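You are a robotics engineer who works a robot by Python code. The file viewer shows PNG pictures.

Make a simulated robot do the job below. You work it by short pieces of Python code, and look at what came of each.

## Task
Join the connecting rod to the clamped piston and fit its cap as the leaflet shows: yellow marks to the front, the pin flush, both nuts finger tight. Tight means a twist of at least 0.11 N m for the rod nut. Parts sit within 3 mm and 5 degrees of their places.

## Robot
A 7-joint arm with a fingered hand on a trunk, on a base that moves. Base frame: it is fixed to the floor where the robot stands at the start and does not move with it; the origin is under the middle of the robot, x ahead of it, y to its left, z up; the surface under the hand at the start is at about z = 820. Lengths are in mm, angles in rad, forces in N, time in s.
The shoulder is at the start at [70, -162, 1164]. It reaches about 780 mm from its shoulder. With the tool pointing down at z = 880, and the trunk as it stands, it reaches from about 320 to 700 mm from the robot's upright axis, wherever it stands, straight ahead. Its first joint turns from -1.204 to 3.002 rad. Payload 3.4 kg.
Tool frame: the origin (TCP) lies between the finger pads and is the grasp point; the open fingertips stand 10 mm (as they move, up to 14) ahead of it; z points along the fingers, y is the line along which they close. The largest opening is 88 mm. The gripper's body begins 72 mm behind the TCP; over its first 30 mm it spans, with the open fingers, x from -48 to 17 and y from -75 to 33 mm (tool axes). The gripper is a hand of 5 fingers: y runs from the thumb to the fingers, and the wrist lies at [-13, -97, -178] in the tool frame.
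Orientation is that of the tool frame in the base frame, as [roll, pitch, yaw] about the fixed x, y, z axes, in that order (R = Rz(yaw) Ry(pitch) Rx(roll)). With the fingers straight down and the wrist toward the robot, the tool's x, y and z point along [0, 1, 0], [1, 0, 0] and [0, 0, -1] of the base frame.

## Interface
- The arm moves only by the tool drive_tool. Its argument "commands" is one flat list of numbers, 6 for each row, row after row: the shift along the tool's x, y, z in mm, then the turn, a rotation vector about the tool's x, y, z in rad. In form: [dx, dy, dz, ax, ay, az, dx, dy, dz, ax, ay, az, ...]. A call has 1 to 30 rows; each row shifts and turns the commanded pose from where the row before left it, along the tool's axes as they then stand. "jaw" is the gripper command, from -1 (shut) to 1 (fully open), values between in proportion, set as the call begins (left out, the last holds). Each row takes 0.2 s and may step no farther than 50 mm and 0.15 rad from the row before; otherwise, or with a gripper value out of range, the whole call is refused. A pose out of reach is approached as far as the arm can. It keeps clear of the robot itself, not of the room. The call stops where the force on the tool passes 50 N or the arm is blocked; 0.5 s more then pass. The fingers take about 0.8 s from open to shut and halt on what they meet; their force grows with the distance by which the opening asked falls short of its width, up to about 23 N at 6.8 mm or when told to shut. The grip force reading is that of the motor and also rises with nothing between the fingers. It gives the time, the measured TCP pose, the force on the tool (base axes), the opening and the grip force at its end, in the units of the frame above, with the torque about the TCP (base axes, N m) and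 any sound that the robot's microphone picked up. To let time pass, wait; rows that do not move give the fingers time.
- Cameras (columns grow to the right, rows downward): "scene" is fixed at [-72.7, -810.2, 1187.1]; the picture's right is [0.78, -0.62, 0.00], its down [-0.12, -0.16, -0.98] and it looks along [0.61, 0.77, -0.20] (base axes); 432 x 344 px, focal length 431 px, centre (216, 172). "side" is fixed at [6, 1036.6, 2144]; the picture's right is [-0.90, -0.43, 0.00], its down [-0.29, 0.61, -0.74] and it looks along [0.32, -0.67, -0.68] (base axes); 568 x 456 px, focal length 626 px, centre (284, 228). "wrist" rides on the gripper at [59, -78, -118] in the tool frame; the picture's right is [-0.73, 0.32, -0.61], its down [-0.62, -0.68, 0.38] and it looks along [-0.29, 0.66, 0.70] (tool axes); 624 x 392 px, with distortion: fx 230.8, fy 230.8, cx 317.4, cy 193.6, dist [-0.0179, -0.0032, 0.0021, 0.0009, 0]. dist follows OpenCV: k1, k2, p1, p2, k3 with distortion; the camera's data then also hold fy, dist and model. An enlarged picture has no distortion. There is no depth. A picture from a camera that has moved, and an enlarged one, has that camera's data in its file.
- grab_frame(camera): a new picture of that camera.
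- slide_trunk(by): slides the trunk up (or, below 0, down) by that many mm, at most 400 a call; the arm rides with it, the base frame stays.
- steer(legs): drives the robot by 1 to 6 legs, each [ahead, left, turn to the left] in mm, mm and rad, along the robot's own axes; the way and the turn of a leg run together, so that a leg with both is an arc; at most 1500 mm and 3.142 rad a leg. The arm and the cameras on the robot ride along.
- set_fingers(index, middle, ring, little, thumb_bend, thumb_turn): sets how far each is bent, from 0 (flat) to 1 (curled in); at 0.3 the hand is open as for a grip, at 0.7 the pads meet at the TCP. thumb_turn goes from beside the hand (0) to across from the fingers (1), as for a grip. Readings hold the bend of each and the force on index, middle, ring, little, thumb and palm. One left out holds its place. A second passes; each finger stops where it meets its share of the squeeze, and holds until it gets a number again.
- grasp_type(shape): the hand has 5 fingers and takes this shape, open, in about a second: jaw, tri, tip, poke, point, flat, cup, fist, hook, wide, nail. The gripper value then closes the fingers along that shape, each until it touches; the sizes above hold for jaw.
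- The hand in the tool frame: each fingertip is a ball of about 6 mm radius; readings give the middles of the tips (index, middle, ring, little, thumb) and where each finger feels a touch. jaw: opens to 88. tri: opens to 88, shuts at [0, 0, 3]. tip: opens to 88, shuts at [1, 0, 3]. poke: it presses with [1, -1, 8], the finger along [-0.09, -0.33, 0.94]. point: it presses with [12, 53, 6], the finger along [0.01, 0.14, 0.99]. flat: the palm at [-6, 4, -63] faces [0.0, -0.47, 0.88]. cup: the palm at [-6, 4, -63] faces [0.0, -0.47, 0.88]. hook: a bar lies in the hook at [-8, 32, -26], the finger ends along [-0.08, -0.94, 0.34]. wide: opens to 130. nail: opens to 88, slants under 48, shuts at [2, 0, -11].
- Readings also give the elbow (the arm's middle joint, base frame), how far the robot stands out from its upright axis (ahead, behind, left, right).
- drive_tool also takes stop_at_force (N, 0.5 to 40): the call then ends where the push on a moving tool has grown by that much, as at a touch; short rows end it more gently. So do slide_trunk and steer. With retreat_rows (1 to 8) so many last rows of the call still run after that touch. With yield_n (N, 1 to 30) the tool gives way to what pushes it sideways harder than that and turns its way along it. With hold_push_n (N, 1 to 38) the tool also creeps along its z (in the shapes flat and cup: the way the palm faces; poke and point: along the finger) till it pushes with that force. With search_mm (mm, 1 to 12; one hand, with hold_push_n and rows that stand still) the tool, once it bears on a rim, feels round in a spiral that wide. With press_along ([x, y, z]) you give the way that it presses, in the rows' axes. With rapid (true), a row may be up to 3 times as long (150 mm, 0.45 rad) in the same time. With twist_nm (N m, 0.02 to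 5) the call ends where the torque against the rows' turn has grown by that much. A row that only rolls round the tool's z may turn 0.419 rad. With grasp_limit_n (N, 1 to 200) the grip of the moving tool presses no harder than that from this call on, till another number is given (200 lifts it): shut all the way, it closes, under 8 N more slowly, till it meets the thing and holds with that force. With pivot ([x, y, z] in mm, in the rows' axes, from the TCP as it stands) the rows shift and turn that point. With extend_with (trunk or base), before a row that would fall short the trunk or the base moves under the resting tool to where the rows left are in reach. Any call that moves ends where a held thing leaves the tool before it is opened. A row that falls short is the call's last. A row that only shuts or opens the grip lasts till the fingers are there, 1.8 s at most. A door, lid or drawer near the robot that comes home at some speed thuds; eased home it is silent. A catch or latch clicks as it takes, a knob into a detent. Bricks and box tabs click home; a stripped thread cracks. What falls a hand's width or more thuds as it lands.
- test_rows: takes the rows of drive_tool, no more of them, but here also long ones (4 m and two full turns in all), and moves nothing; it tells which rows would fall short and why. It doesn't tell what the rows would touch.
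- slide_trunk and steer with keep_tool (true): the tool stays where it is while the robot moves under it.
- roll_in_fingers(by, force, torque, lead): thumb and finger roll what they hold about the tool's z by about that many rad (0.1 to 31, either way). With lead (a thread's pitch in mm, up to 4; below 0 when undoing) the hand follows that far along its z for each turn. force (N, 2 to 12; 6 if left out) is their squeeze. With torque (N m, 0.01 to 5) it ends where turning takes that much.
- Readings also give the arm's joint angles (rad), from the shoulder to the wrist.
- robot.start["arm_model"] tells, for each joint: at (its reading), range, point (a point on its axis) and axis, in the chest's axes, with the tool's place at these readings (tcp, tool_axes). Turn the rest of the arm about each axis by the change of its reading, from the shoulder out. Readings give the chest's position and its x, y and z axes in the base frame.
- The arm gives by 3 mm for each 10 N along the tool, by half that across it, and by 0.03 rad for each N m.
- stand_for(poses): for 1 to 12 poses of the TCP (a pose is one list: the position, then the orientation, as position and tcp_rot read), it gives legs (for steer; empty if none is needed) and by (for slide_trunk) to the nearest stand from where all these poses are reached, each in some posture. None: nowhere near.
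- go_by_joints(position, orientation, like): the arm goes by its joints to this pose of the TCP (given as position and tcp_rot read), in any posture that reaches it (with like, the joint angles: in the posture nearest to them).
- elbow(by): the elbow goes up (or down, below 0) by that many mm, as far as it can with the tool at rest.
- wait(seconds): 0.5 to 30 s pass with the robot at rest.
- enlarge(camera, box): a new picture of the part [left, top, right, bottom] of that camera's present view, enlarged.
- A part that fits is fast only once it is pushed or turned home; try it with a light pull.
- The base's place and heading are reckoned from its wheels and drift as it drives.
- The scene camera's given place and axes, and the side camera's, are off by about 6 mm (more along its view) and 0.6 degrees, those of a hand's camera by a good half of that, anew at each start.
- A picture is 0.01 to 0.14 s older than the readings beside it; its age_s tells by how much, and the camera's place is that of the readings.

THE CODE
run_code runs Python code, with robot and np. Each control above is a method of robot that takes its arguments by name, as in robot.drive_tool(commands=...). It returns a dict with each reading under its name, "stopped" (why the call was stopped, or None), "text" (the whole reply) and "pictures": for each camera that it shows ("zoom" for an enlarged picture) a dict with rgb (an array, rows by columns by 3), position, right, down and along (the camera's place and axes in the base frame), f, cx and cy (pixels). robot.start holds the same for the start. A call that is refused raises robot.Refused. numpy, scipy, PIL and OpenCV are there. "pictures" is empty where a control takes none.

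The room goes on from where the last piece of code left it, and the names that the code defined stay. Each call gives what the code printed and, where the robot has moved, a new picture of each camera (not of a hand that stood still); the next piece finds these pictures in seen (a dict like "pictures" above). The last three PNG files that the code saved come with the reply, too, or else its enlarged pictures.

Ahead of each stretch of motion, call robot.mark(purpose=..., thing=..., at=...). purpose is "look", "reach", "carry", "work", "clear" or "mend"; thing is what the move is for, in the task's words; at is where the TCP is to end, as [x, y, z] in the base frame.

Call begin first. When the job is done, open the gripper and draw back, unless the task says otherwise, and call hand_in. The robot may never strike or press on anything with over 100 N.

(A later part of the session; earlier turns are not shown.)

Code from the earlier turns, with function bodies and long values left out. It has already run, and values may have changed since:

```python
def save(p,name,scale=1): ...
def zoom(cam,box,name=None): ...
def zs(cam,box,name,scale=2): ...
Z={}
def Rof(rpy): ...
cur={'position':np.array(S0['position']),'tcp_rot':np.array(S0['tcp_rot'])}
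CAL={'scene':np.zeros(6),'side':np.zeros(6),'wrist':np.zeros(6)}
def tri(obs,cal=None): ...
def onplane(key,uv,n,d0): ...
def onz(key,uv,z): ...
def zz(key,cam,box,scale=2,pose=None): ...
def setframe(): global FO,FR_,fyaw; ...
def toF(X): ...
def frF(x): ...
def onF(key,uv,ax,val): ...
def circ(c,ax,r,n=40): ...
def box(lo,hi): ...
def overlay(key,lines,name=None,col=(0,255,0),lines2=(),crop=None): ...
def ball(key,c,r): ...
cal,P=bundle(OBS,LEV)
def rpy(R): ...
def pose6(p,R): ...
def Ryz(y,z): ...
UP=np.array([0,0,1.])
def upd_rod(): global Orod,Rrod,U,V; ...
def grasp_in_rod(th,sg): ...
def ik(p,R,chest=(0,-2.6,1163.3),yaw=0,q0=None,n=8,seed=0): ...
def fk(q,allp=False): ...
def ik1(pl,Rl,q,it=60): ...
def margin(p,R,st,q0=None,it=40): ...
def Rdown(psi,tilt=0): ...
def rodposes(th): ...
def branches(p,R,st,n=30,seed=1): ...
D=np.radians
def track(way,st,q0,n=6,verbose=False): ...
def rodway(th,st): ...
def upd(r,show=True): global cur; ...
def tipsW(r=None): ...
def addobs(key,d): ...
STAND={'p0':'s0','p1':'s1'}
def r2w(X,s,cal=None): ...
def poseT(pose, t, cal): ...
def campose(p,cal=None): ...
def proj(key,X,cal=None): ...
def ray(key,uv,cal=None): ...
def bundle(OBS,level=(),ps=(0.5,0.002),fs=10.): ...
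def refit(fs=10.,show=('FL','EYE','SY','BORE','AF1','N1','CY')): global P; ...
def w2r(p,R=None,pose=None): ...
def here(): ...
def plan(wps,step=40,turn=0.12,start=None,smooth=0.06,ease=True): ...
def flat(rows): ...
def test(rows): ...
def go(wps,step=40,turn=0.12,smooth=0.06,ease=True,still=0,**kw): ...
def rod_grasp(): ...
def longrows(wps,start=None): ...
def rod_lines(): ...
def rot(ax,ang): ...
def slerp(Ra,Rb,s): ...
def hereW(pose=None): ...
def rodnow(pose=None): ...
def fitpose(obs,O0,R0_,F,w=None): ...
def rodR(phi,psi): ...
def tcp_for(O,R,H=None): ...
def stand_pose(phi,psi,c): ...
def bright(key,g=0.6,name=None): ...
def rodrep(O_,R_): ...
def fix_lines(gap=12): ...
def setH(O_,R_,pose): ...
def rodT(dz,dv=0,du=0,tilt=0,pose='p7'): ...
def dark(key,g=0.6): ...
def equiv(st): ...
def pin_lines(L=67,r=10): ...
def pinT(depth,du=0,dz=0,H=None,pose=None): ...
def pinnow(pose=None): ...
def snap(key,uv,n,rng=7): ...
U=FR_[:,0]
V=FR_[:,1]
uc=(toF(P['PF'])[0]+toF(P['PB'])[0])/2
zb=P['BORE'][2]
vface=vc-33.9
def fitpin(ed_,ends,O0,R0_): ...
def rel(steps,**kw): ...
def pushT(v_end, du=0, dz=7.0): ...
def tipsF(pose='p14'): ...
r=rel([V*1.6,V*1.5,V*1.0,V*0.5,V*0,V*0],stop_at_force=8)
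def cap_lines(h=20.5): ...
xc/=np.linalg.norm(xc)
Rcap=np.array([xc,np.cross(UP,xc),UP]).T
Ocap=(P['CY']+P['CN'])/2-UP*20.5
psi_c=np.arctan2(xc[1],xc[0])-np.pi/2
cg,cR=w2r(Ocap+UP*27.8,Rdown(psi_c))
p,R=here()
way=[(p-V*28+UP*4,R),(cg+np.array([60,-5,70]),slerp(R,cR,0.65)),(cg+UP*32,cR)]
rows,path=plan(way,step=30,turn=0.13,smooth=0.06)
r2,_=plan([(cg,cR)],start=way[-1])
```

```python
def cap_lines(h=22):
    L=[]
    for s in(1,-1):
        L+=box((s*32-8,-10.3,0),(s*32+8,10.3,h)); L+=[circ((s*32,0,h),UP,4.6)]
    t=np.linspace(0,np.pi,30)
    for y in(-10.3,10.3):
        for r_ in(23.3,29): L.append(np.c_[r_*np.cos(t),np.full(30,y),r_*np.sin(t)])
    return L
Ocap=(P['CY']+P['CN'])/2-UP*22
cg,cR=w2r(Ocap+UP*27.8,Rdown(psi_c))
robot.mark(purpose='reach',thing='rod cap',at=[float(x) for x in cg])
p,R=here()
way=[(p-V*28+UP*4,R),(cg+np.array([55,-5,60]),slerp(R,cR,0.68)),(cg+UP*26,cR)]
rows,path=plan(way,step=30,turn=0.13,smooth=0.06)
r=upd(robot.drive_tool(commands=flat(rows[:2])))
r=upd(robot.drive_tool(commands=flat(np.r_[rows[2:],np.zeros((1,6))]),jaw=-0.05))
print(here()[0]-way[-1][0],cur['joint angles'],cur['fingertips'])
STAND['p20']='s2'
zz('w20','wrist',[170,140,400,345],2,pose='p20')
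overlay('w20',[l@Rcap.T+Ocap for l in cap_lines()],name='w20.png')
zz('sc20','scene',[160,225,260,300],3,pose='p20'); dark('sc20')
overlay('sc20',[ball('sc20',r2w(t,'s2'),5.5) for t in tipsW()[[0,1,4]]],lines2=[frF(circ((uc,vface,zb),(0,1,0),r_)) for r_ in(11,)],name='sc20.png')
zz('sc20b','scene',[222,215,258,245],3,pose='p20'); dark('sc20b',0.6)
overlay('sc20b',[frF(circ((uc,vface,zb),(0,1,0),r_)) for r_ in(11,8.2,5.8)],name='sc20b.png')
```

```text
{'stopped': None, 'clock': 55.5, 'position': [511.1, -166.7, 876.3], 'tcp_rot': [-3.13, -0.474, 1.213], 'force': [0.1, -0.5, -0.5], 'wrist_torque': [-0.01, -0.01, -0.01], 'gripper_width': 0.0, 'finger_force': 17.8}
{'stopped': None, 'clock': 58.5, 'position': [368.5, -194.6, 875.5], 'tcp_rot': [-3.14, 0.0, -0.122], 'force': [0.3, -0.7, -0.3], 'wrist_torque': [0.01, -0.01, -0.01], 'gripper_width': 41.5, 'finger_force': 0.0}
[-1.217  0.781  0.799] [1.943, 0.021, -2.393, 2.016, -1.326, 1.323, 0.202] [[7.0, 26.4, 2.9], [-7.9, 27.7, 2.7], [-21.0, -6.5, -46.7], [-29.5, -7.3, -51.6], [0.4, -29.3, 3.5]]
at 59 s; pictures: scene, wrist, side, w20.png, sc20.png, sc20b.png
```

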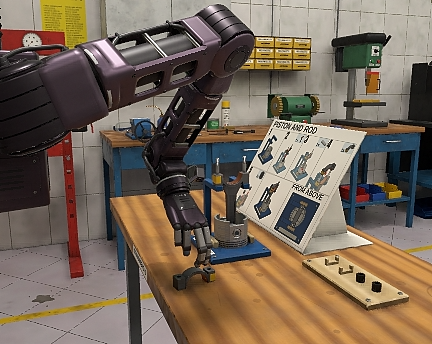

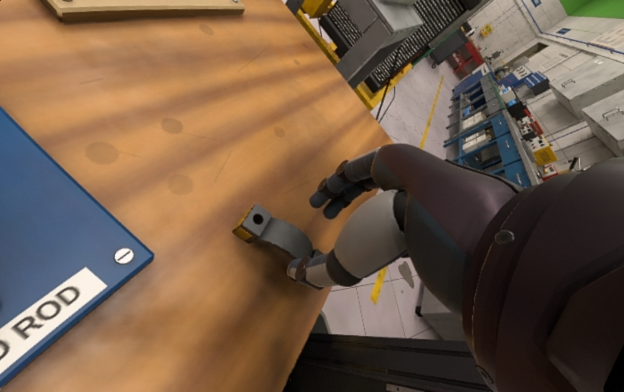

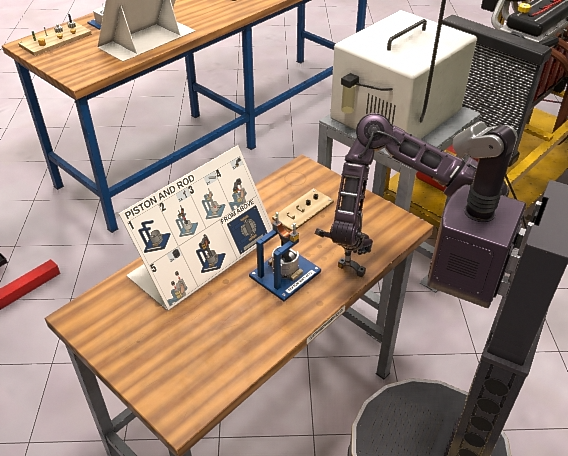

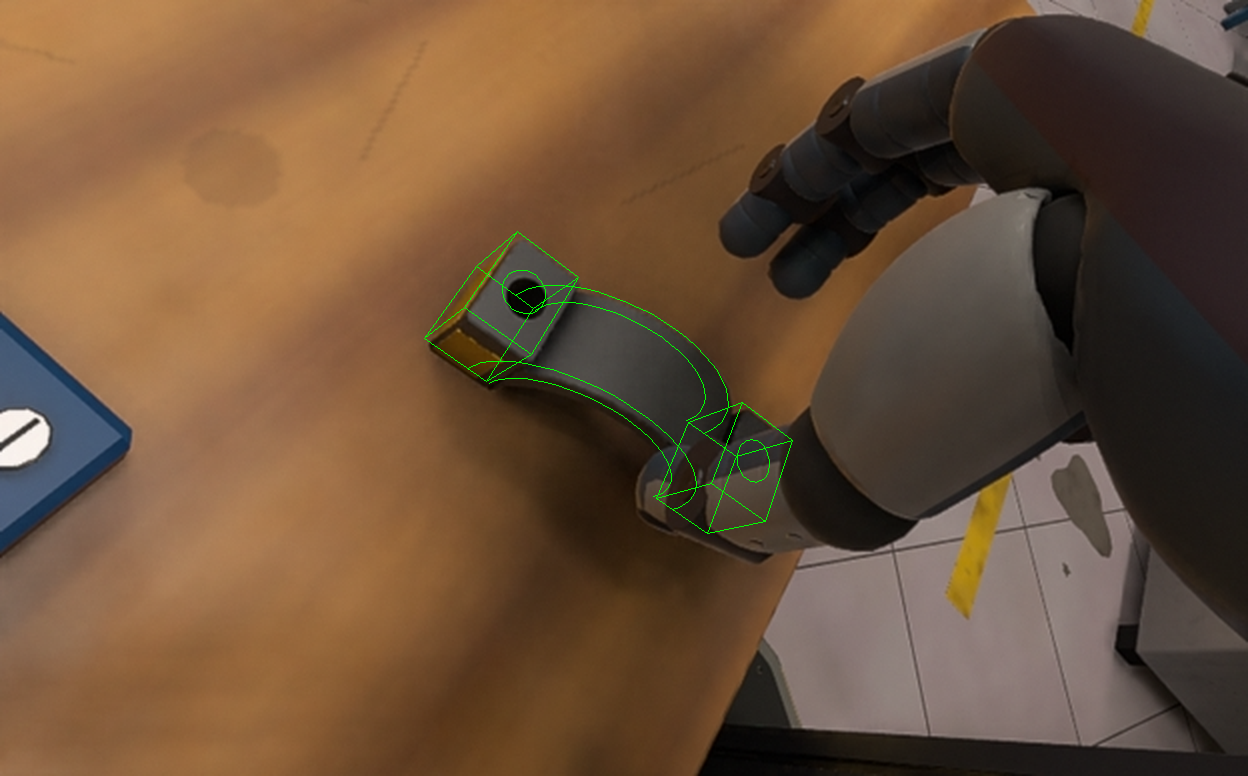

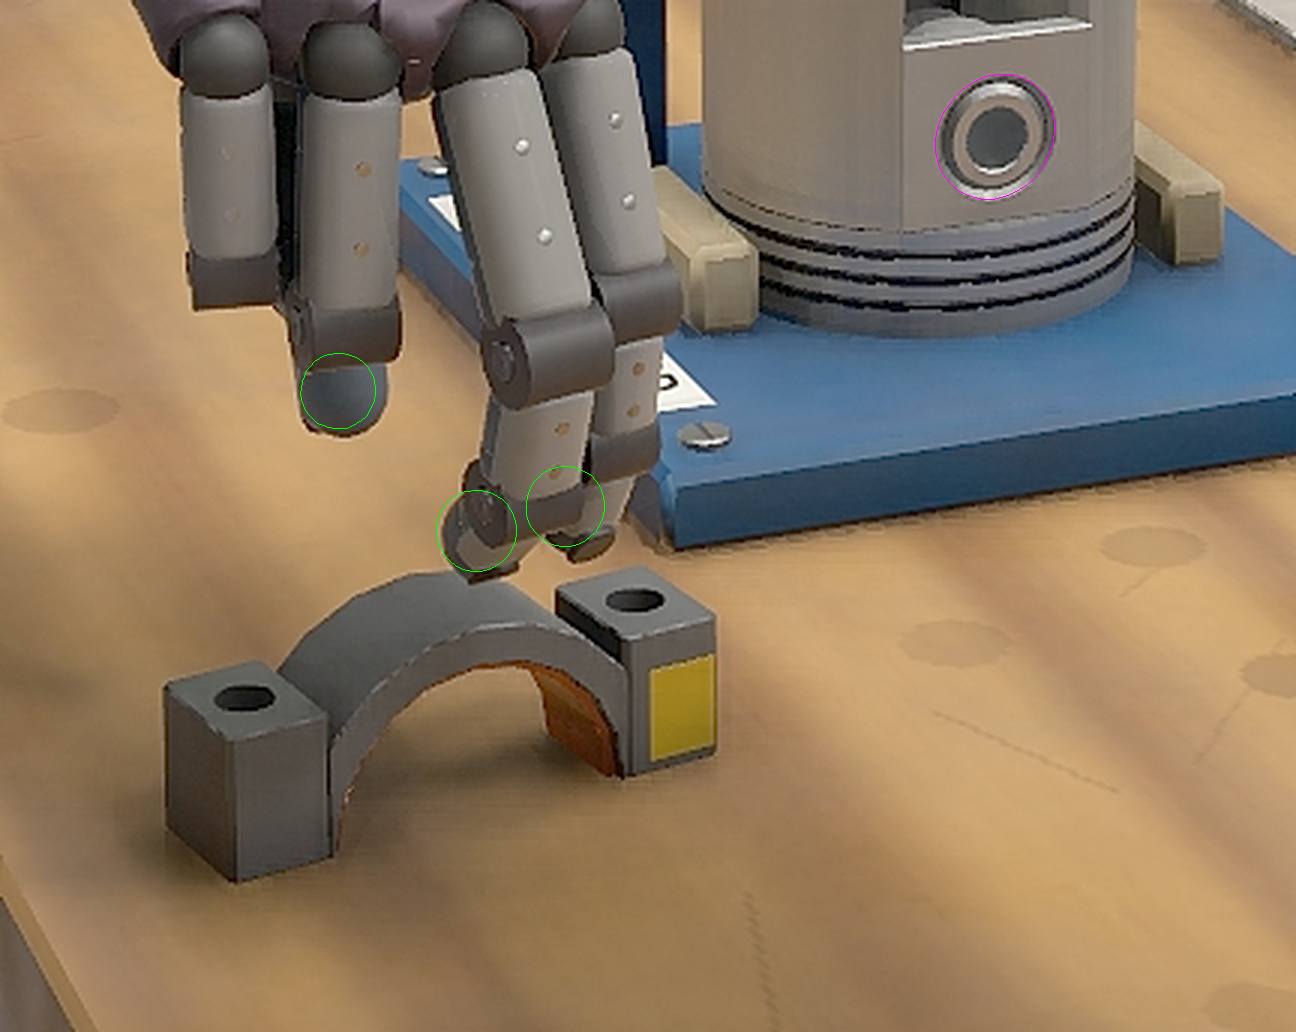

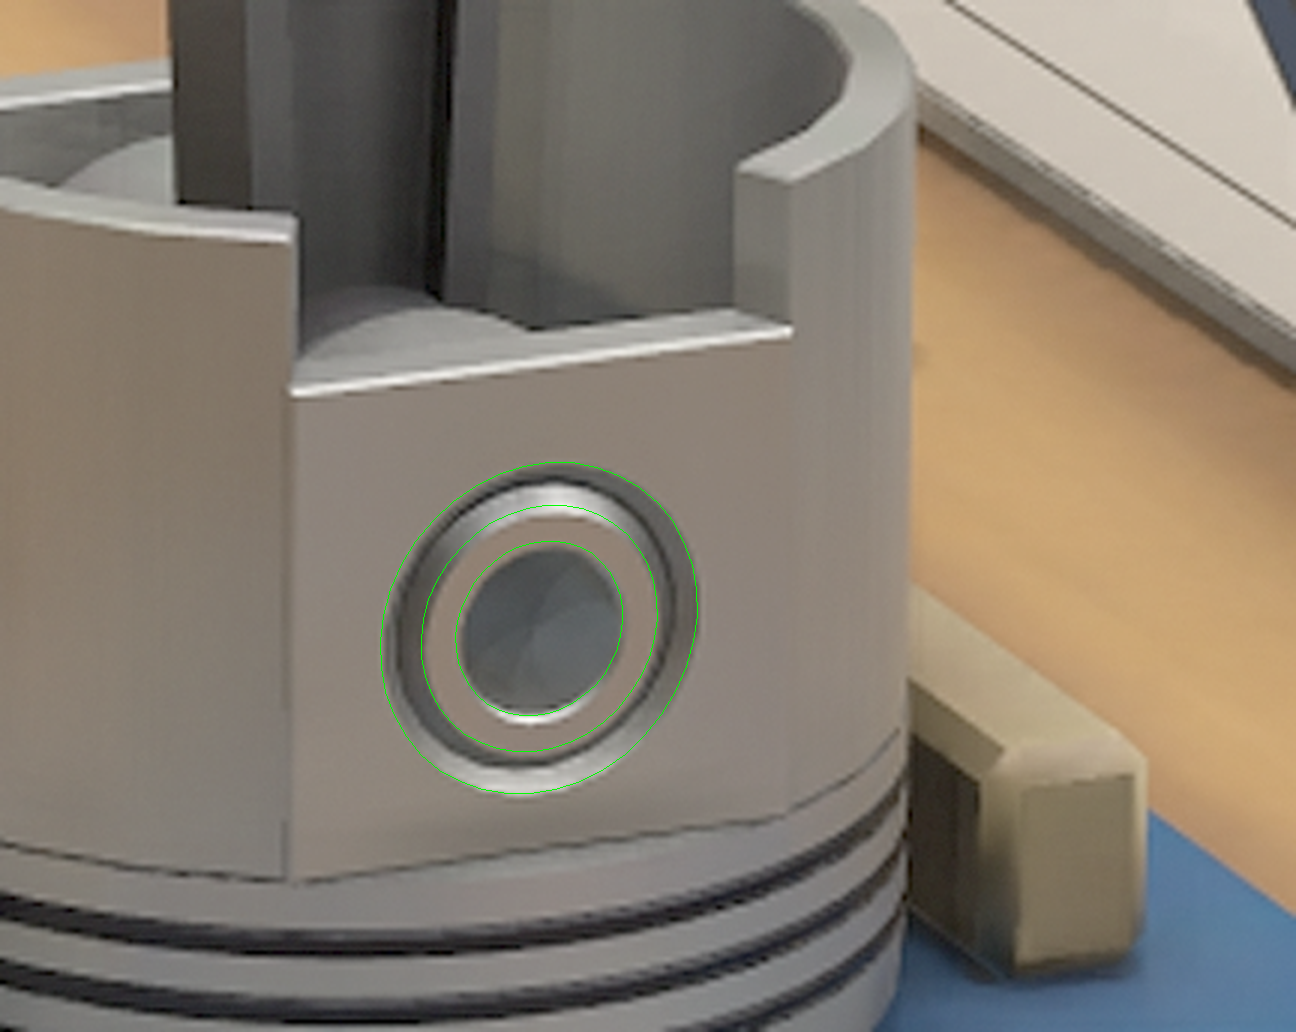

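```python
r=rel([[0.3,0,-7],[0.3,0,-10],[0,0,-6],[0,0,-3.2],[0,0,0]])
print(here()[0]-cg)
STAND['p21']='s2'
print([((r2w(t,'s2')-Ocap)@Rcap).round(1) for t in tipsW()[[0,1,4]]])
zz('sc21','scene',[168,255,222,298],3,pose='p21'); dark('sc21')
overlay('sc21',[ball('sc21',r2w(t,'s2'),5.5) for t in tipsW()[[0,1,4]]],name='sc21.png')
```

```text
{'stopped': None, 'clock': 59.7, 'position': [367.3, -195.5, 848.5], 'tcp_rot': [-3.14, 0.001, -0.121], 'force': [-0.3, -0.5, 0.9], 'wrist_torque': [-0.01, 0.0, -0.01], 'gripper_width': 41.5, 'finger_force': 0.2}
mean None ff [0.0, 0.0, 0.1, 0.1, 0.0, 0.0]
[-2.417 -0.119 -0.201]
[array([  4.7, -26.8,  24.7]), array([-10.2, -28.1,  24.9]), array([-2.1, 28.9, 24.1])]
at 60 s; pictures: scene, wrist, side, sc21.png
```

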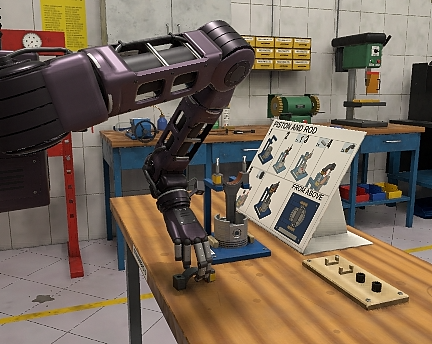

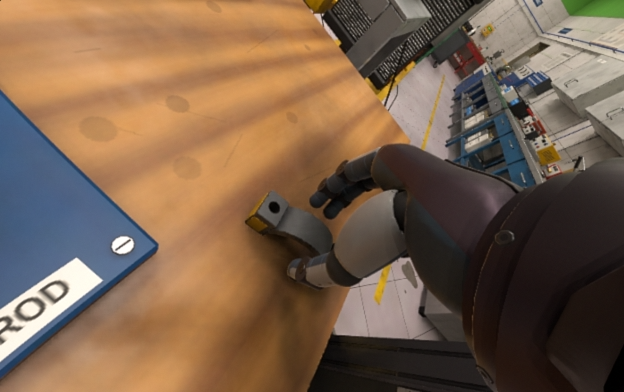

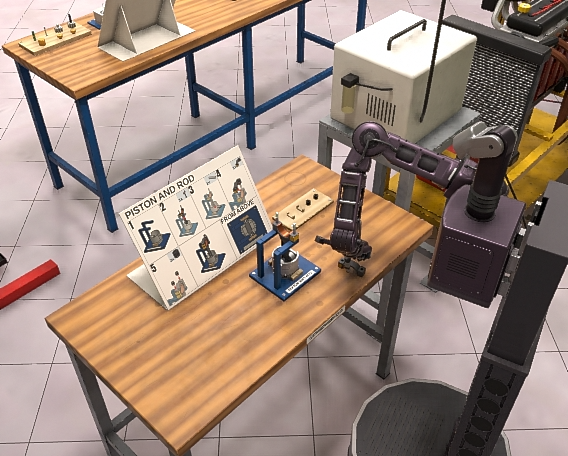

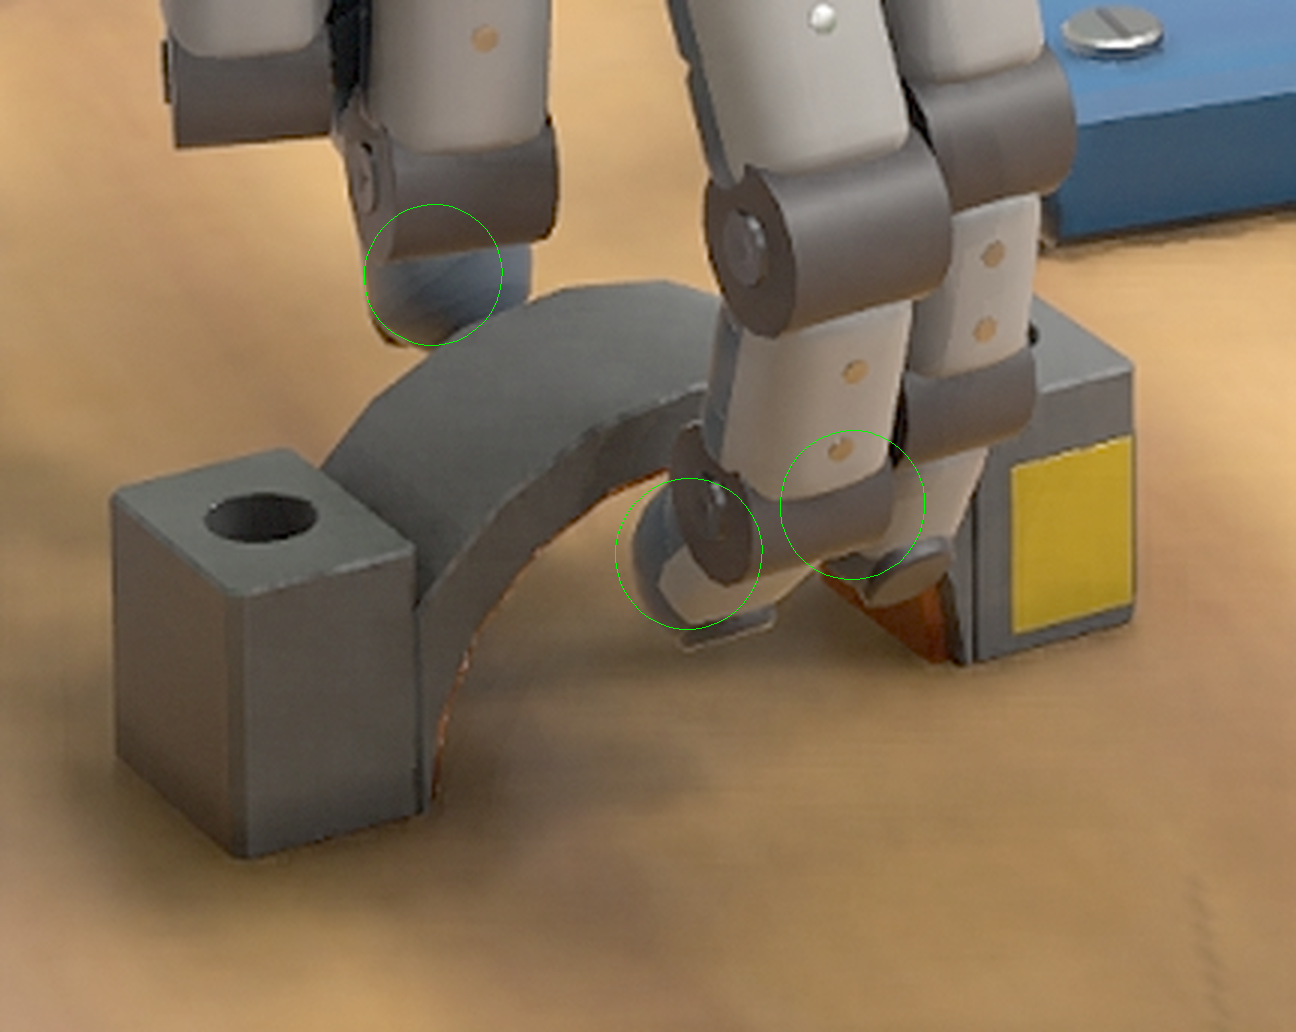

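```python
r=rel([xc*1.3,xc*0,xc*0,xc*0,xc*0,xc*0],jaw=-1,grasp_limit_n=18); print(r['text'])
STAND['p22']='s2'
print([((r2w(t,'s2')-Ocap)@Rcap).round(1) for t in tipsW()[[0,1,4]]])
zz('sc22','scene',[168,255,222,298],3,pose='p22'); dark('sc22')
overlay('sc22',[l@Rcap.T+Ocap for l in cap_lines()],name='sc22.png')
zz('w22','wrist',[220,160,380,310],2,pose='p22'); dark('w22')
overlay('w22',[l@Rcap.T+Ocap for l in cap_lines()],name='w22.png')
```

```text
{'stopped': None, 'clock': 61.3, 'position': [370.6, -196.1, 847.4], 'tcp_rot': [-3.14, 0.001, -0.121], 'force': [0.3, -0.5, 0.2], 'wrist_torque': [0.0, 0.02, -0.03], 'gripper_width': 15.2, 'finger_force': 17.8}
mean [-0.13, -0.2, 0.23] ff [9.1, 8.2, 0.1, 0.0, 17.4, 0.0]
clock: 61.3
position: [370.6, -196.1, 847.4]
tcp_rot: [-3.14, 0.001, -0.121]
force: [0.3, -0.5, 0.2]
mean force: [-0.13, -0.2, 0.23]
wrist_torque: [0.0, 0.02, -0.03]
gripper_width: 15.2
finger_force: 17.8
shape: tri
bend: [0.63, 0.63, 0.98, 0.99, 0.62, 1.0]
finger forces: [9.1, 8.2, 0.1, 0.0, 17.4, 0.0]
fingertips: [[7.8, 14.2, 3.5], [-8.4, 14.1, 3.6], [-21.2, -6.2, -50.3], [-30.0, -6.7, -55.7], [-0.1, -14.8, 1.7]]
touch: [[8.7, 11.5, 2.4], [-8.5, 11.4, 3.4], -, -, [0.3, -10.9, 2.0]]
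joint angles: [1.869, 0.002, -2.431, 1.97, -1.379, 1.297, 0.218]
elbow: [376.0, -264.7, 1228.3]
joints allow a turn about the tool's z of: [2.967, -1.92]
trunk travel left (down, up): [-646.0, 294.0]
robot x, y, heading: [9.6, -99.9, -0.051]
stands out: [448.0, 261.0, 261.0, 261.0]
chest position: [12.8, -101.6, 1158.6]
chest axes: [[0.9987, -0.0518, -0.0009], [0.0518, 0.9987, 0.0008], [0.0009, -0.0009, 1.0]]
[array([  8.8, -14.8,  23. ]), array([ -7.4, -14.7,  22.9]), array([ 0.8, 14.2, 24.8])]
at 61 s; pictures: scene, wrist, side, sc22.png, w22.png
```

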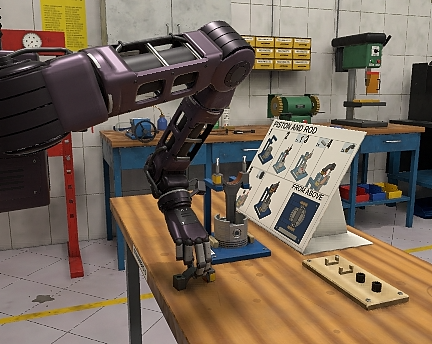

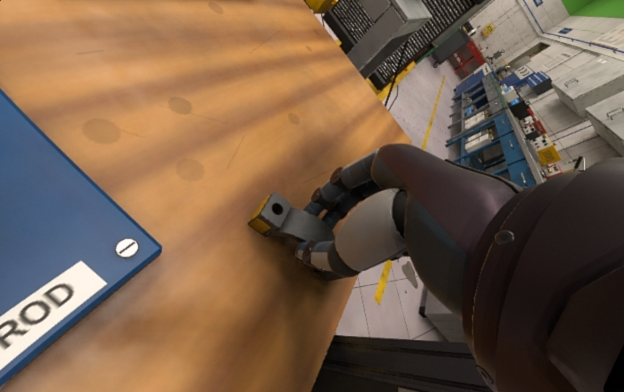

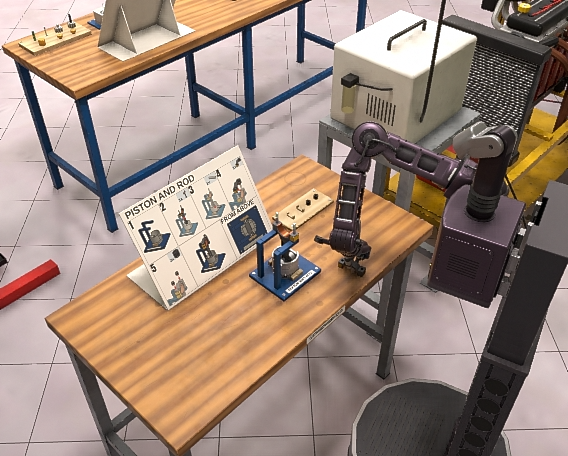

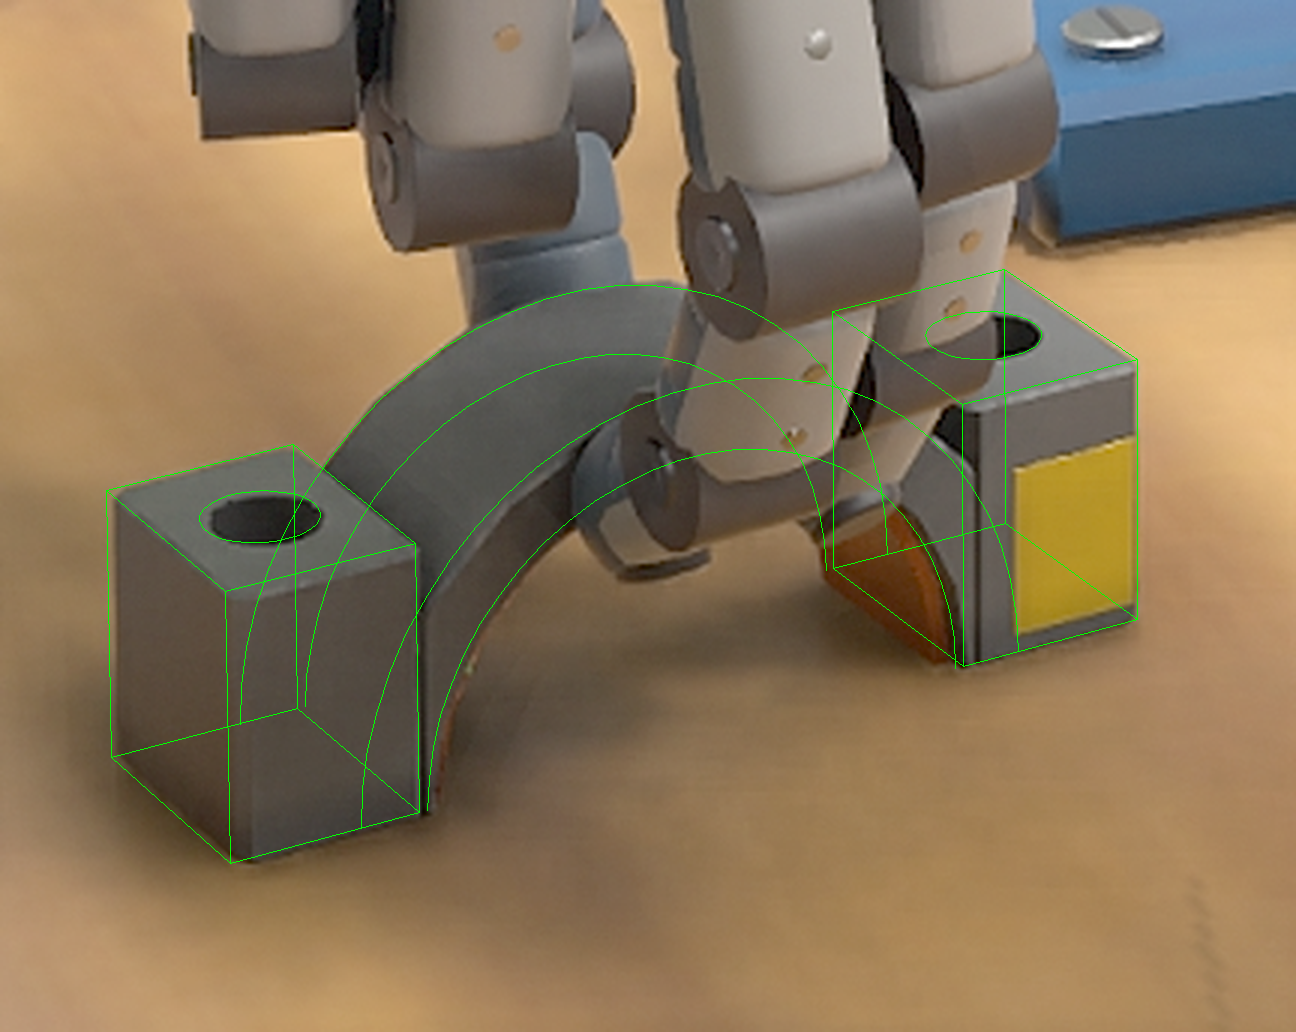

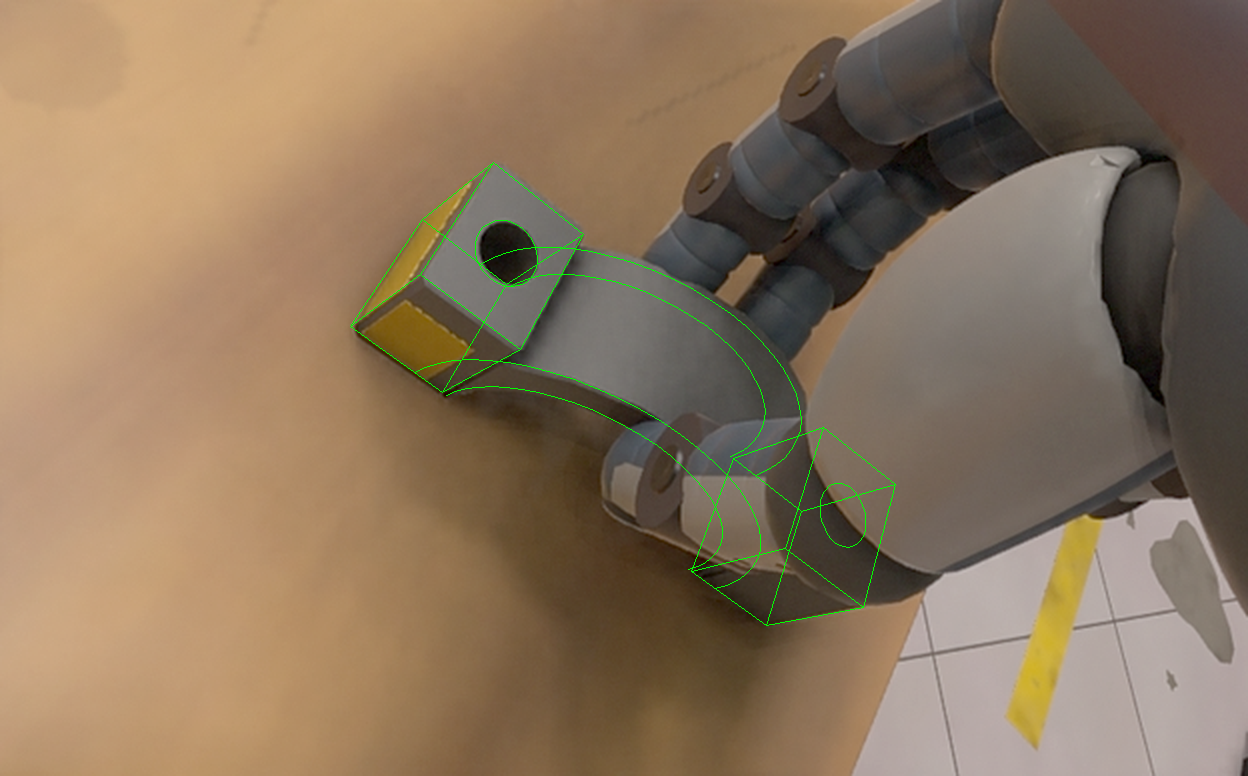

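```python
p,R=hereW(); Hcap=(R.T@(Ocap-p),R.T@Rcap); print(Hcap)
# studs now
SF,e1_=tri({'sc10':(447,92),'sd10':(689,243)}); SB,e2_=tri({'sc10':(756,73),'sd10':(463,100)}); print(toF(SF),toF(SB),e1_,e2_)
def capframe(SF,SB):
    x=SF-SB;x[2]=0;x/=np.linalg.norm(x); return (SF+SB)/2-UP*37,np.array([x,np.cross(UP,x),UP]).T
OcapT,RcapT=capframe(SF,SB)
def capT(dz,pose=None,d=0): return w2r(*tcp_for(OcapT+UP*dz+d,RcapT,Hcap),pose=pose)
p,R=here()
way=[(p+UP*35,Rdown(psi_c-D(6))),(p+np.array([-5,-10,90]),Rdown(D(-150))),(p+np.array([5,-10,150]),Rdown(D(-200))),(p+np.array([60,15,205]),Rdown(D(-250))),(capT(62)[0]-V*20-U*20,Rdown(D(-283))),capT(58),capT(44)]
rows,path=plan(way,step=35,turn=0.135,smooth=0.03); print(len(rows)); 
if len(rows)<=30: test(rows)
else: test(longrows(way))
for pp,RR in path[::2]: print(toF(pp).round(0),toF(pp+RR@np.array([59,-78,-118])).round(0),toF(pp+RR@np.array([-13,-97,-178])).round(0))
track([here()]+way,(12.8,-101.6,-.051,-4),np.array(cur['joint angles']),verbose=True)
print(np.abs(rows[:,:3]).max(),np.linalg.norm(rows[:,3:],axis=1).max())
```

```text
(array([-0.936, -0.565, 26.501]), array([[ 1.   ,  0.004, -0.001],
       [ 0.004, -1.   , -0.002],
       [-0.001,  0.002, -1.   ]]))
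[ -27.366   -5.011 1032.609] [  36.534   -5.294 1032.673] [0.116 0.116] [0.186 0.186]
28
28 rows: every row is in reach
fingertips at the last pose, as now bent (base frame): [[534.0, -85.0, 1063.0], [550.0, -90.0, 1063.0], [556.0, -113.0, 1116.0], [564.0, -117.0, 1121.0], [533.0, -115.0, 1064.0]]
[-125. -147.  847.] [-82. -59. 965.] [-156.  -54. 1026.]
[-125. -148.  877.] [-71. -66. 995.] [-144.  -52. 1055.]
[-126. -151.  901.] [ -52.  -86. 1019.] [-119.  -53. 1079.]
[-126. -154.  919.] [ -39. -111. 1037.] [ -95.  -62. 1097.]
[-126. -157.  937.] [ -30. -138. 1055.] [ -72.  -76. 1115.]
[-124. -157.  955.] [ -27. -164. 1073.] [ -50.  -93. 1133.]
[-121. -156.  973.] [ -29. -188. 1091.] [ -33. -114. 1151.]
[-118. -155.  991.] [ -37. -209. 1109.] [ -22. -136. 1169.]
[-108. -147. 1008.] [ -44. -221. 1126.] [ -11. -154. 1186.]
[ -95. -135. 1025.] [ -52. -223. 1143.] [  -3. -167. 1203.]
[ -82. -122. 1041.] [ -63. -218. 1159.] [  -1. -177. 1219.]
[ -63.  -99. 1057.] [ -71. -197. 1175.] [   0. -174. 1235.]
[ -38.  -60. 1072.] [ -70. -152. 1190.] [   4. -148. 1250.]
[  -9.  -20. 1078.] [ -62. -102. 1196.] [  11. -115. 1256.]
[   5.   -5. 1066.] [ -54.  -83. 1184.] [  18. -102. 1244.]
0.12 [ 1.99  0.   -2.43  1.98 -1.21  1.27  0.2 ] [ 366. -261. 1266.]
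0.08 [ 2.08  0.19 -2.42  1.85 -0.74  1.34  0.48] [ 350. -319. 1290.]
0.06 [ 2.12  0.5  -2.3   1.81 -0.51  1.32  1.07] [ 317. -406. 1290.]
0.12 [ 2.11  0.68 -2.1   1.77 -0.55  1.07  1.87] [ 292. -449. 1281.]
0.39 [ 2.12  0.47 -2.06  1.57 -0.7   0.82  2.5 ] [ 319. -394. 1299.]
0.45 [ 2.1   0.4  -2.08  1.47 -0.7   0.8   2.55] [ 330. -374. 1297.]
0.45 [ 2.08  0.4  -2.09  1.49 -0.72  0.77  2.55] [ 333. -375. 1291.]
21.040843643896498 0.13153093457399126
at 61 s; pictures: scene, wrist, side
```

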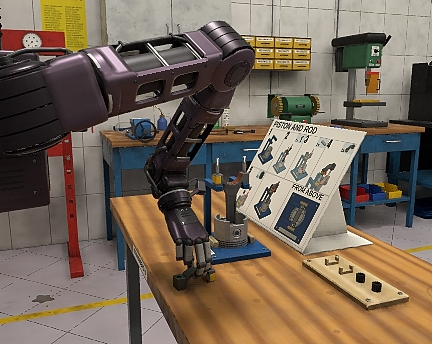

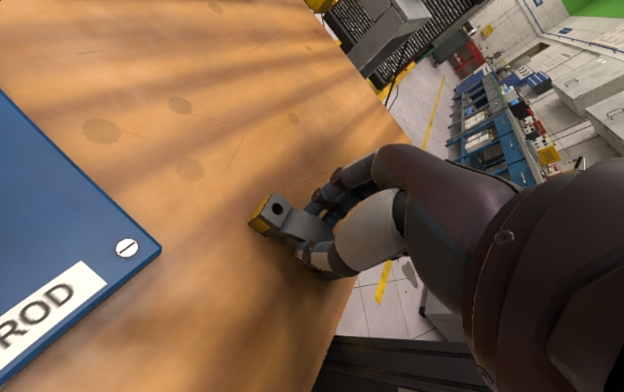

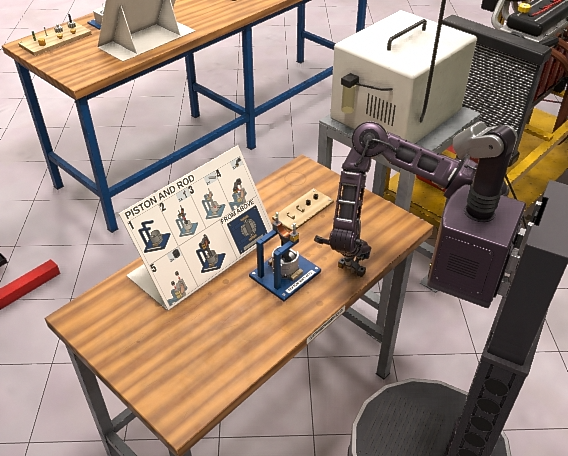

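```python
robot.mark(purpose='carry',thing='rod cap',at=[float(x) for x in capT(0)[0]])
r=upd(robot.drive_tool(commands=flat(rows[:3]))); print(cur['fingertips'],cur['touch'] if 'touch' in cur else None)
STAND['p23']='s2'
def capnow(pose=None):
    p,R=hereW(pose); return p+R@Hcap[0],R@Hcap[1]
O_,R_=capnow()
zz('w23','wrist',[220,160,380,310],2,pose='p23'); dark('w23')
overlay('w23',[l@R_.T+O_ for l in cap_lines()],name='w23.png')
zz('sc23','scene',[160,228,230,290],3,pose='p23'); dark('sc23')
overlay('sc23',[l@R_.T+O_ for l in cap_lines()],name='sc23.png')
```

```text
{'stopped': None, 'clock': 62.5, 'position': [369.6, -196.9, 892.7], 'tcp_rot': [3.134, -0.003, -0.385], 'force': [1.0, -0.3, -1.8], 'wrist_torque': [0.0, 0.04, -0.02], 'gripper_width': 15.1, 'finger_force': 18.2}
[[6.5, 13.0, 2.9], [-8.4, 14.1, 3.6], [-20.8, -5.6, -54.0], [-29.8, -6.0, -58.2], [-0.2, -14.7, 3.2]] [[6.4, 10.6, 3.5], [-7.4, 10.8, 3.6], None, None, [-0.1, -10.6, 2.8]]
at 62 s; pictures: scene, wrist, side, w23.png, sc23.png
```

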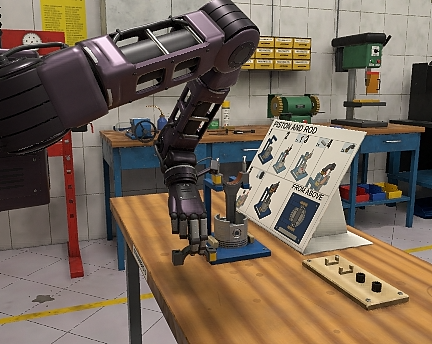

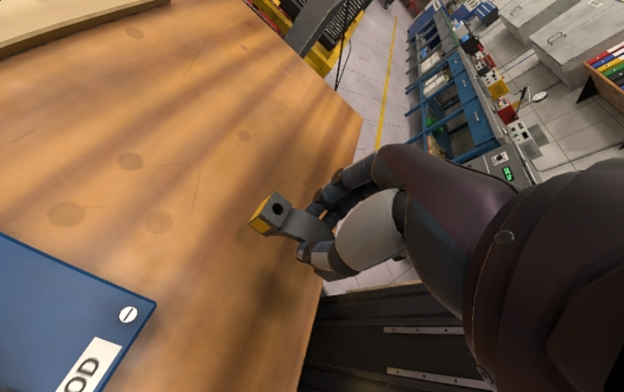

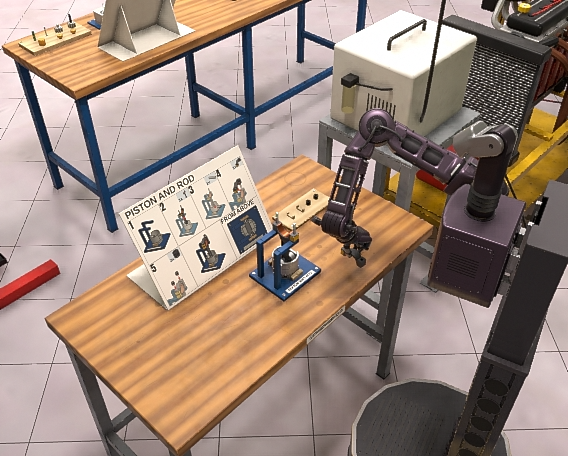

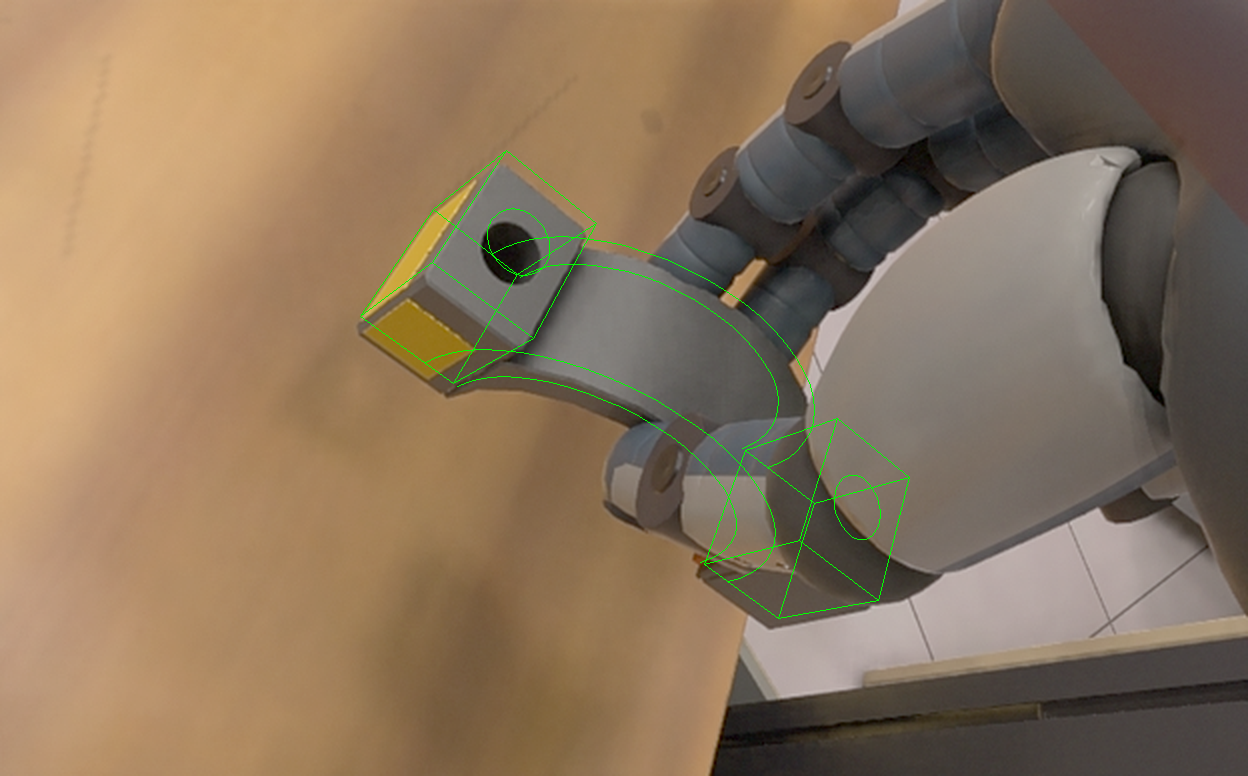

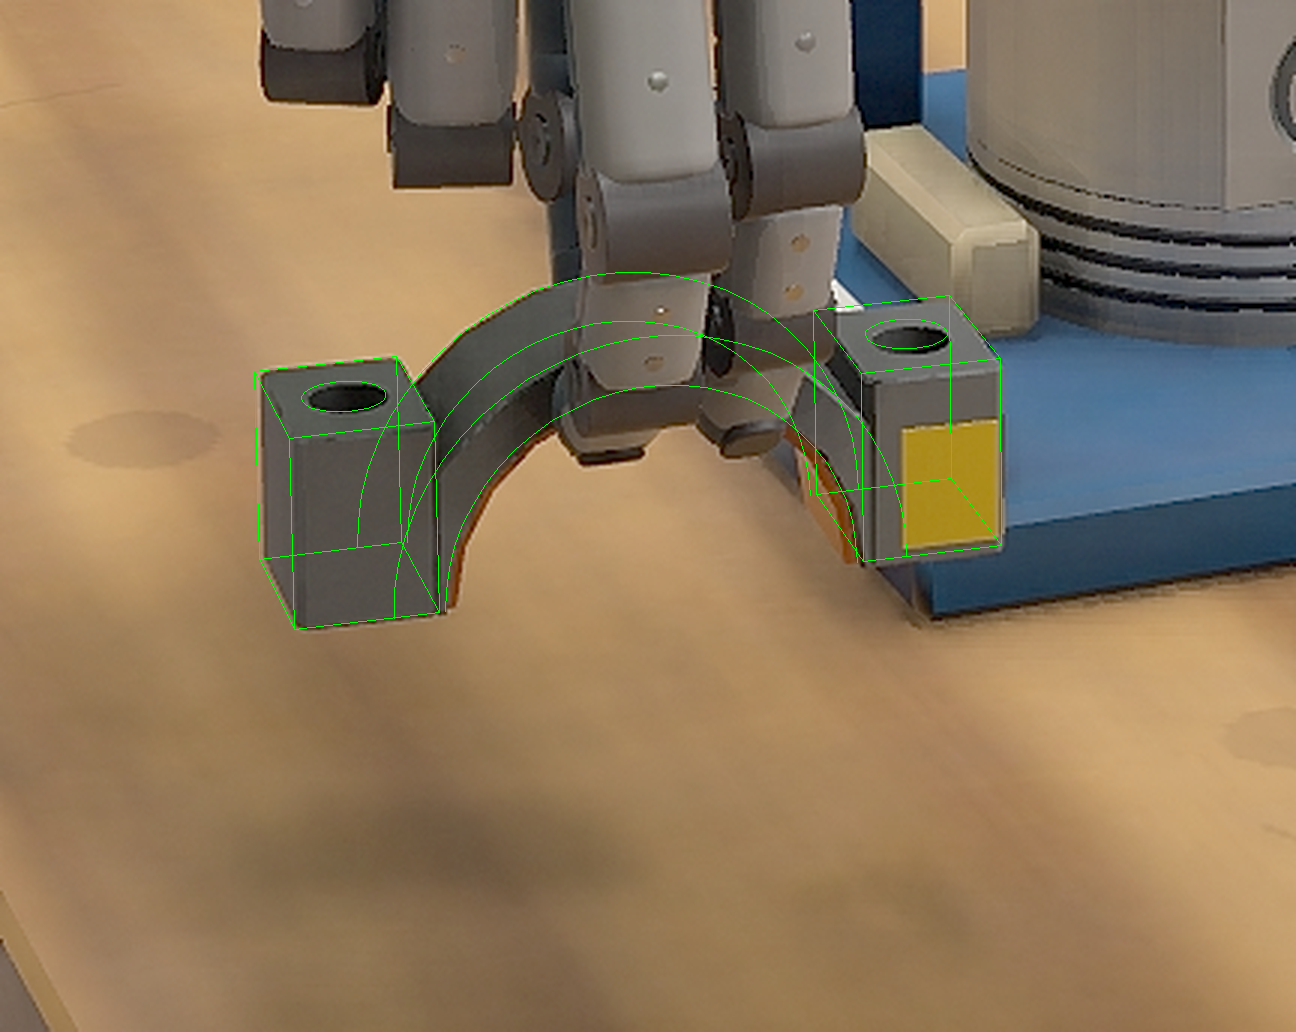

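```python
r=upd(robot.drive_tool(commands=flat(np.r_[rows[3:],np.zeros((2,6))]))); print(here()[0]-way[-1][0],cur['joint angles'],cur['fingertips'])
STAND['p24']='s2'
O_,R_=capnow()
zz('w24','wrist',[190,150,400,345],2,pose='p24'); dark('w24',0.7)
zz('sc24','scene',[200,118,264,182],3,pose='p24'); dark('sc24')
zz('sd24','side',[260,185,320,240],2,pose='p24'); dark('sd24',0.75)
studs=[circ(s,UP,4) for s in(SF,SB)]
for k in('w24','sc24','sd24'): overlay(k,[l@R_.T+O_ for l in cap_lines()],lines2=studs,name=k+'.png')
```

```text
{'stopped': None, 'clock': 68.2, 'position': [538.5, -101.4, 1065.5], 'tcp_rot': [-3.139, 0.005, 2.828], 'force': [-0.6, 0.7, -2.0], 'wrist_torque': [-0.04, 0.01, 0.05], 'gripper_width': 15.1, 'finger_force': 18.3}
[ 0.536 -0.464 -0.648] [2.213, 0.304, -2.327, 1.496, -0.384, 0.663, 2.334] [[6.5, 13.0, 2.9], [-9.4, 13.6, 2.1], [-21.2, -3.5, -54.7], [-31.0, -6.0, -58.3], [-1.3, -14.9, 1.2]]
at 68 s; pictures: scene, wrist, side, w24.png, sc24.png, sd24.png
```

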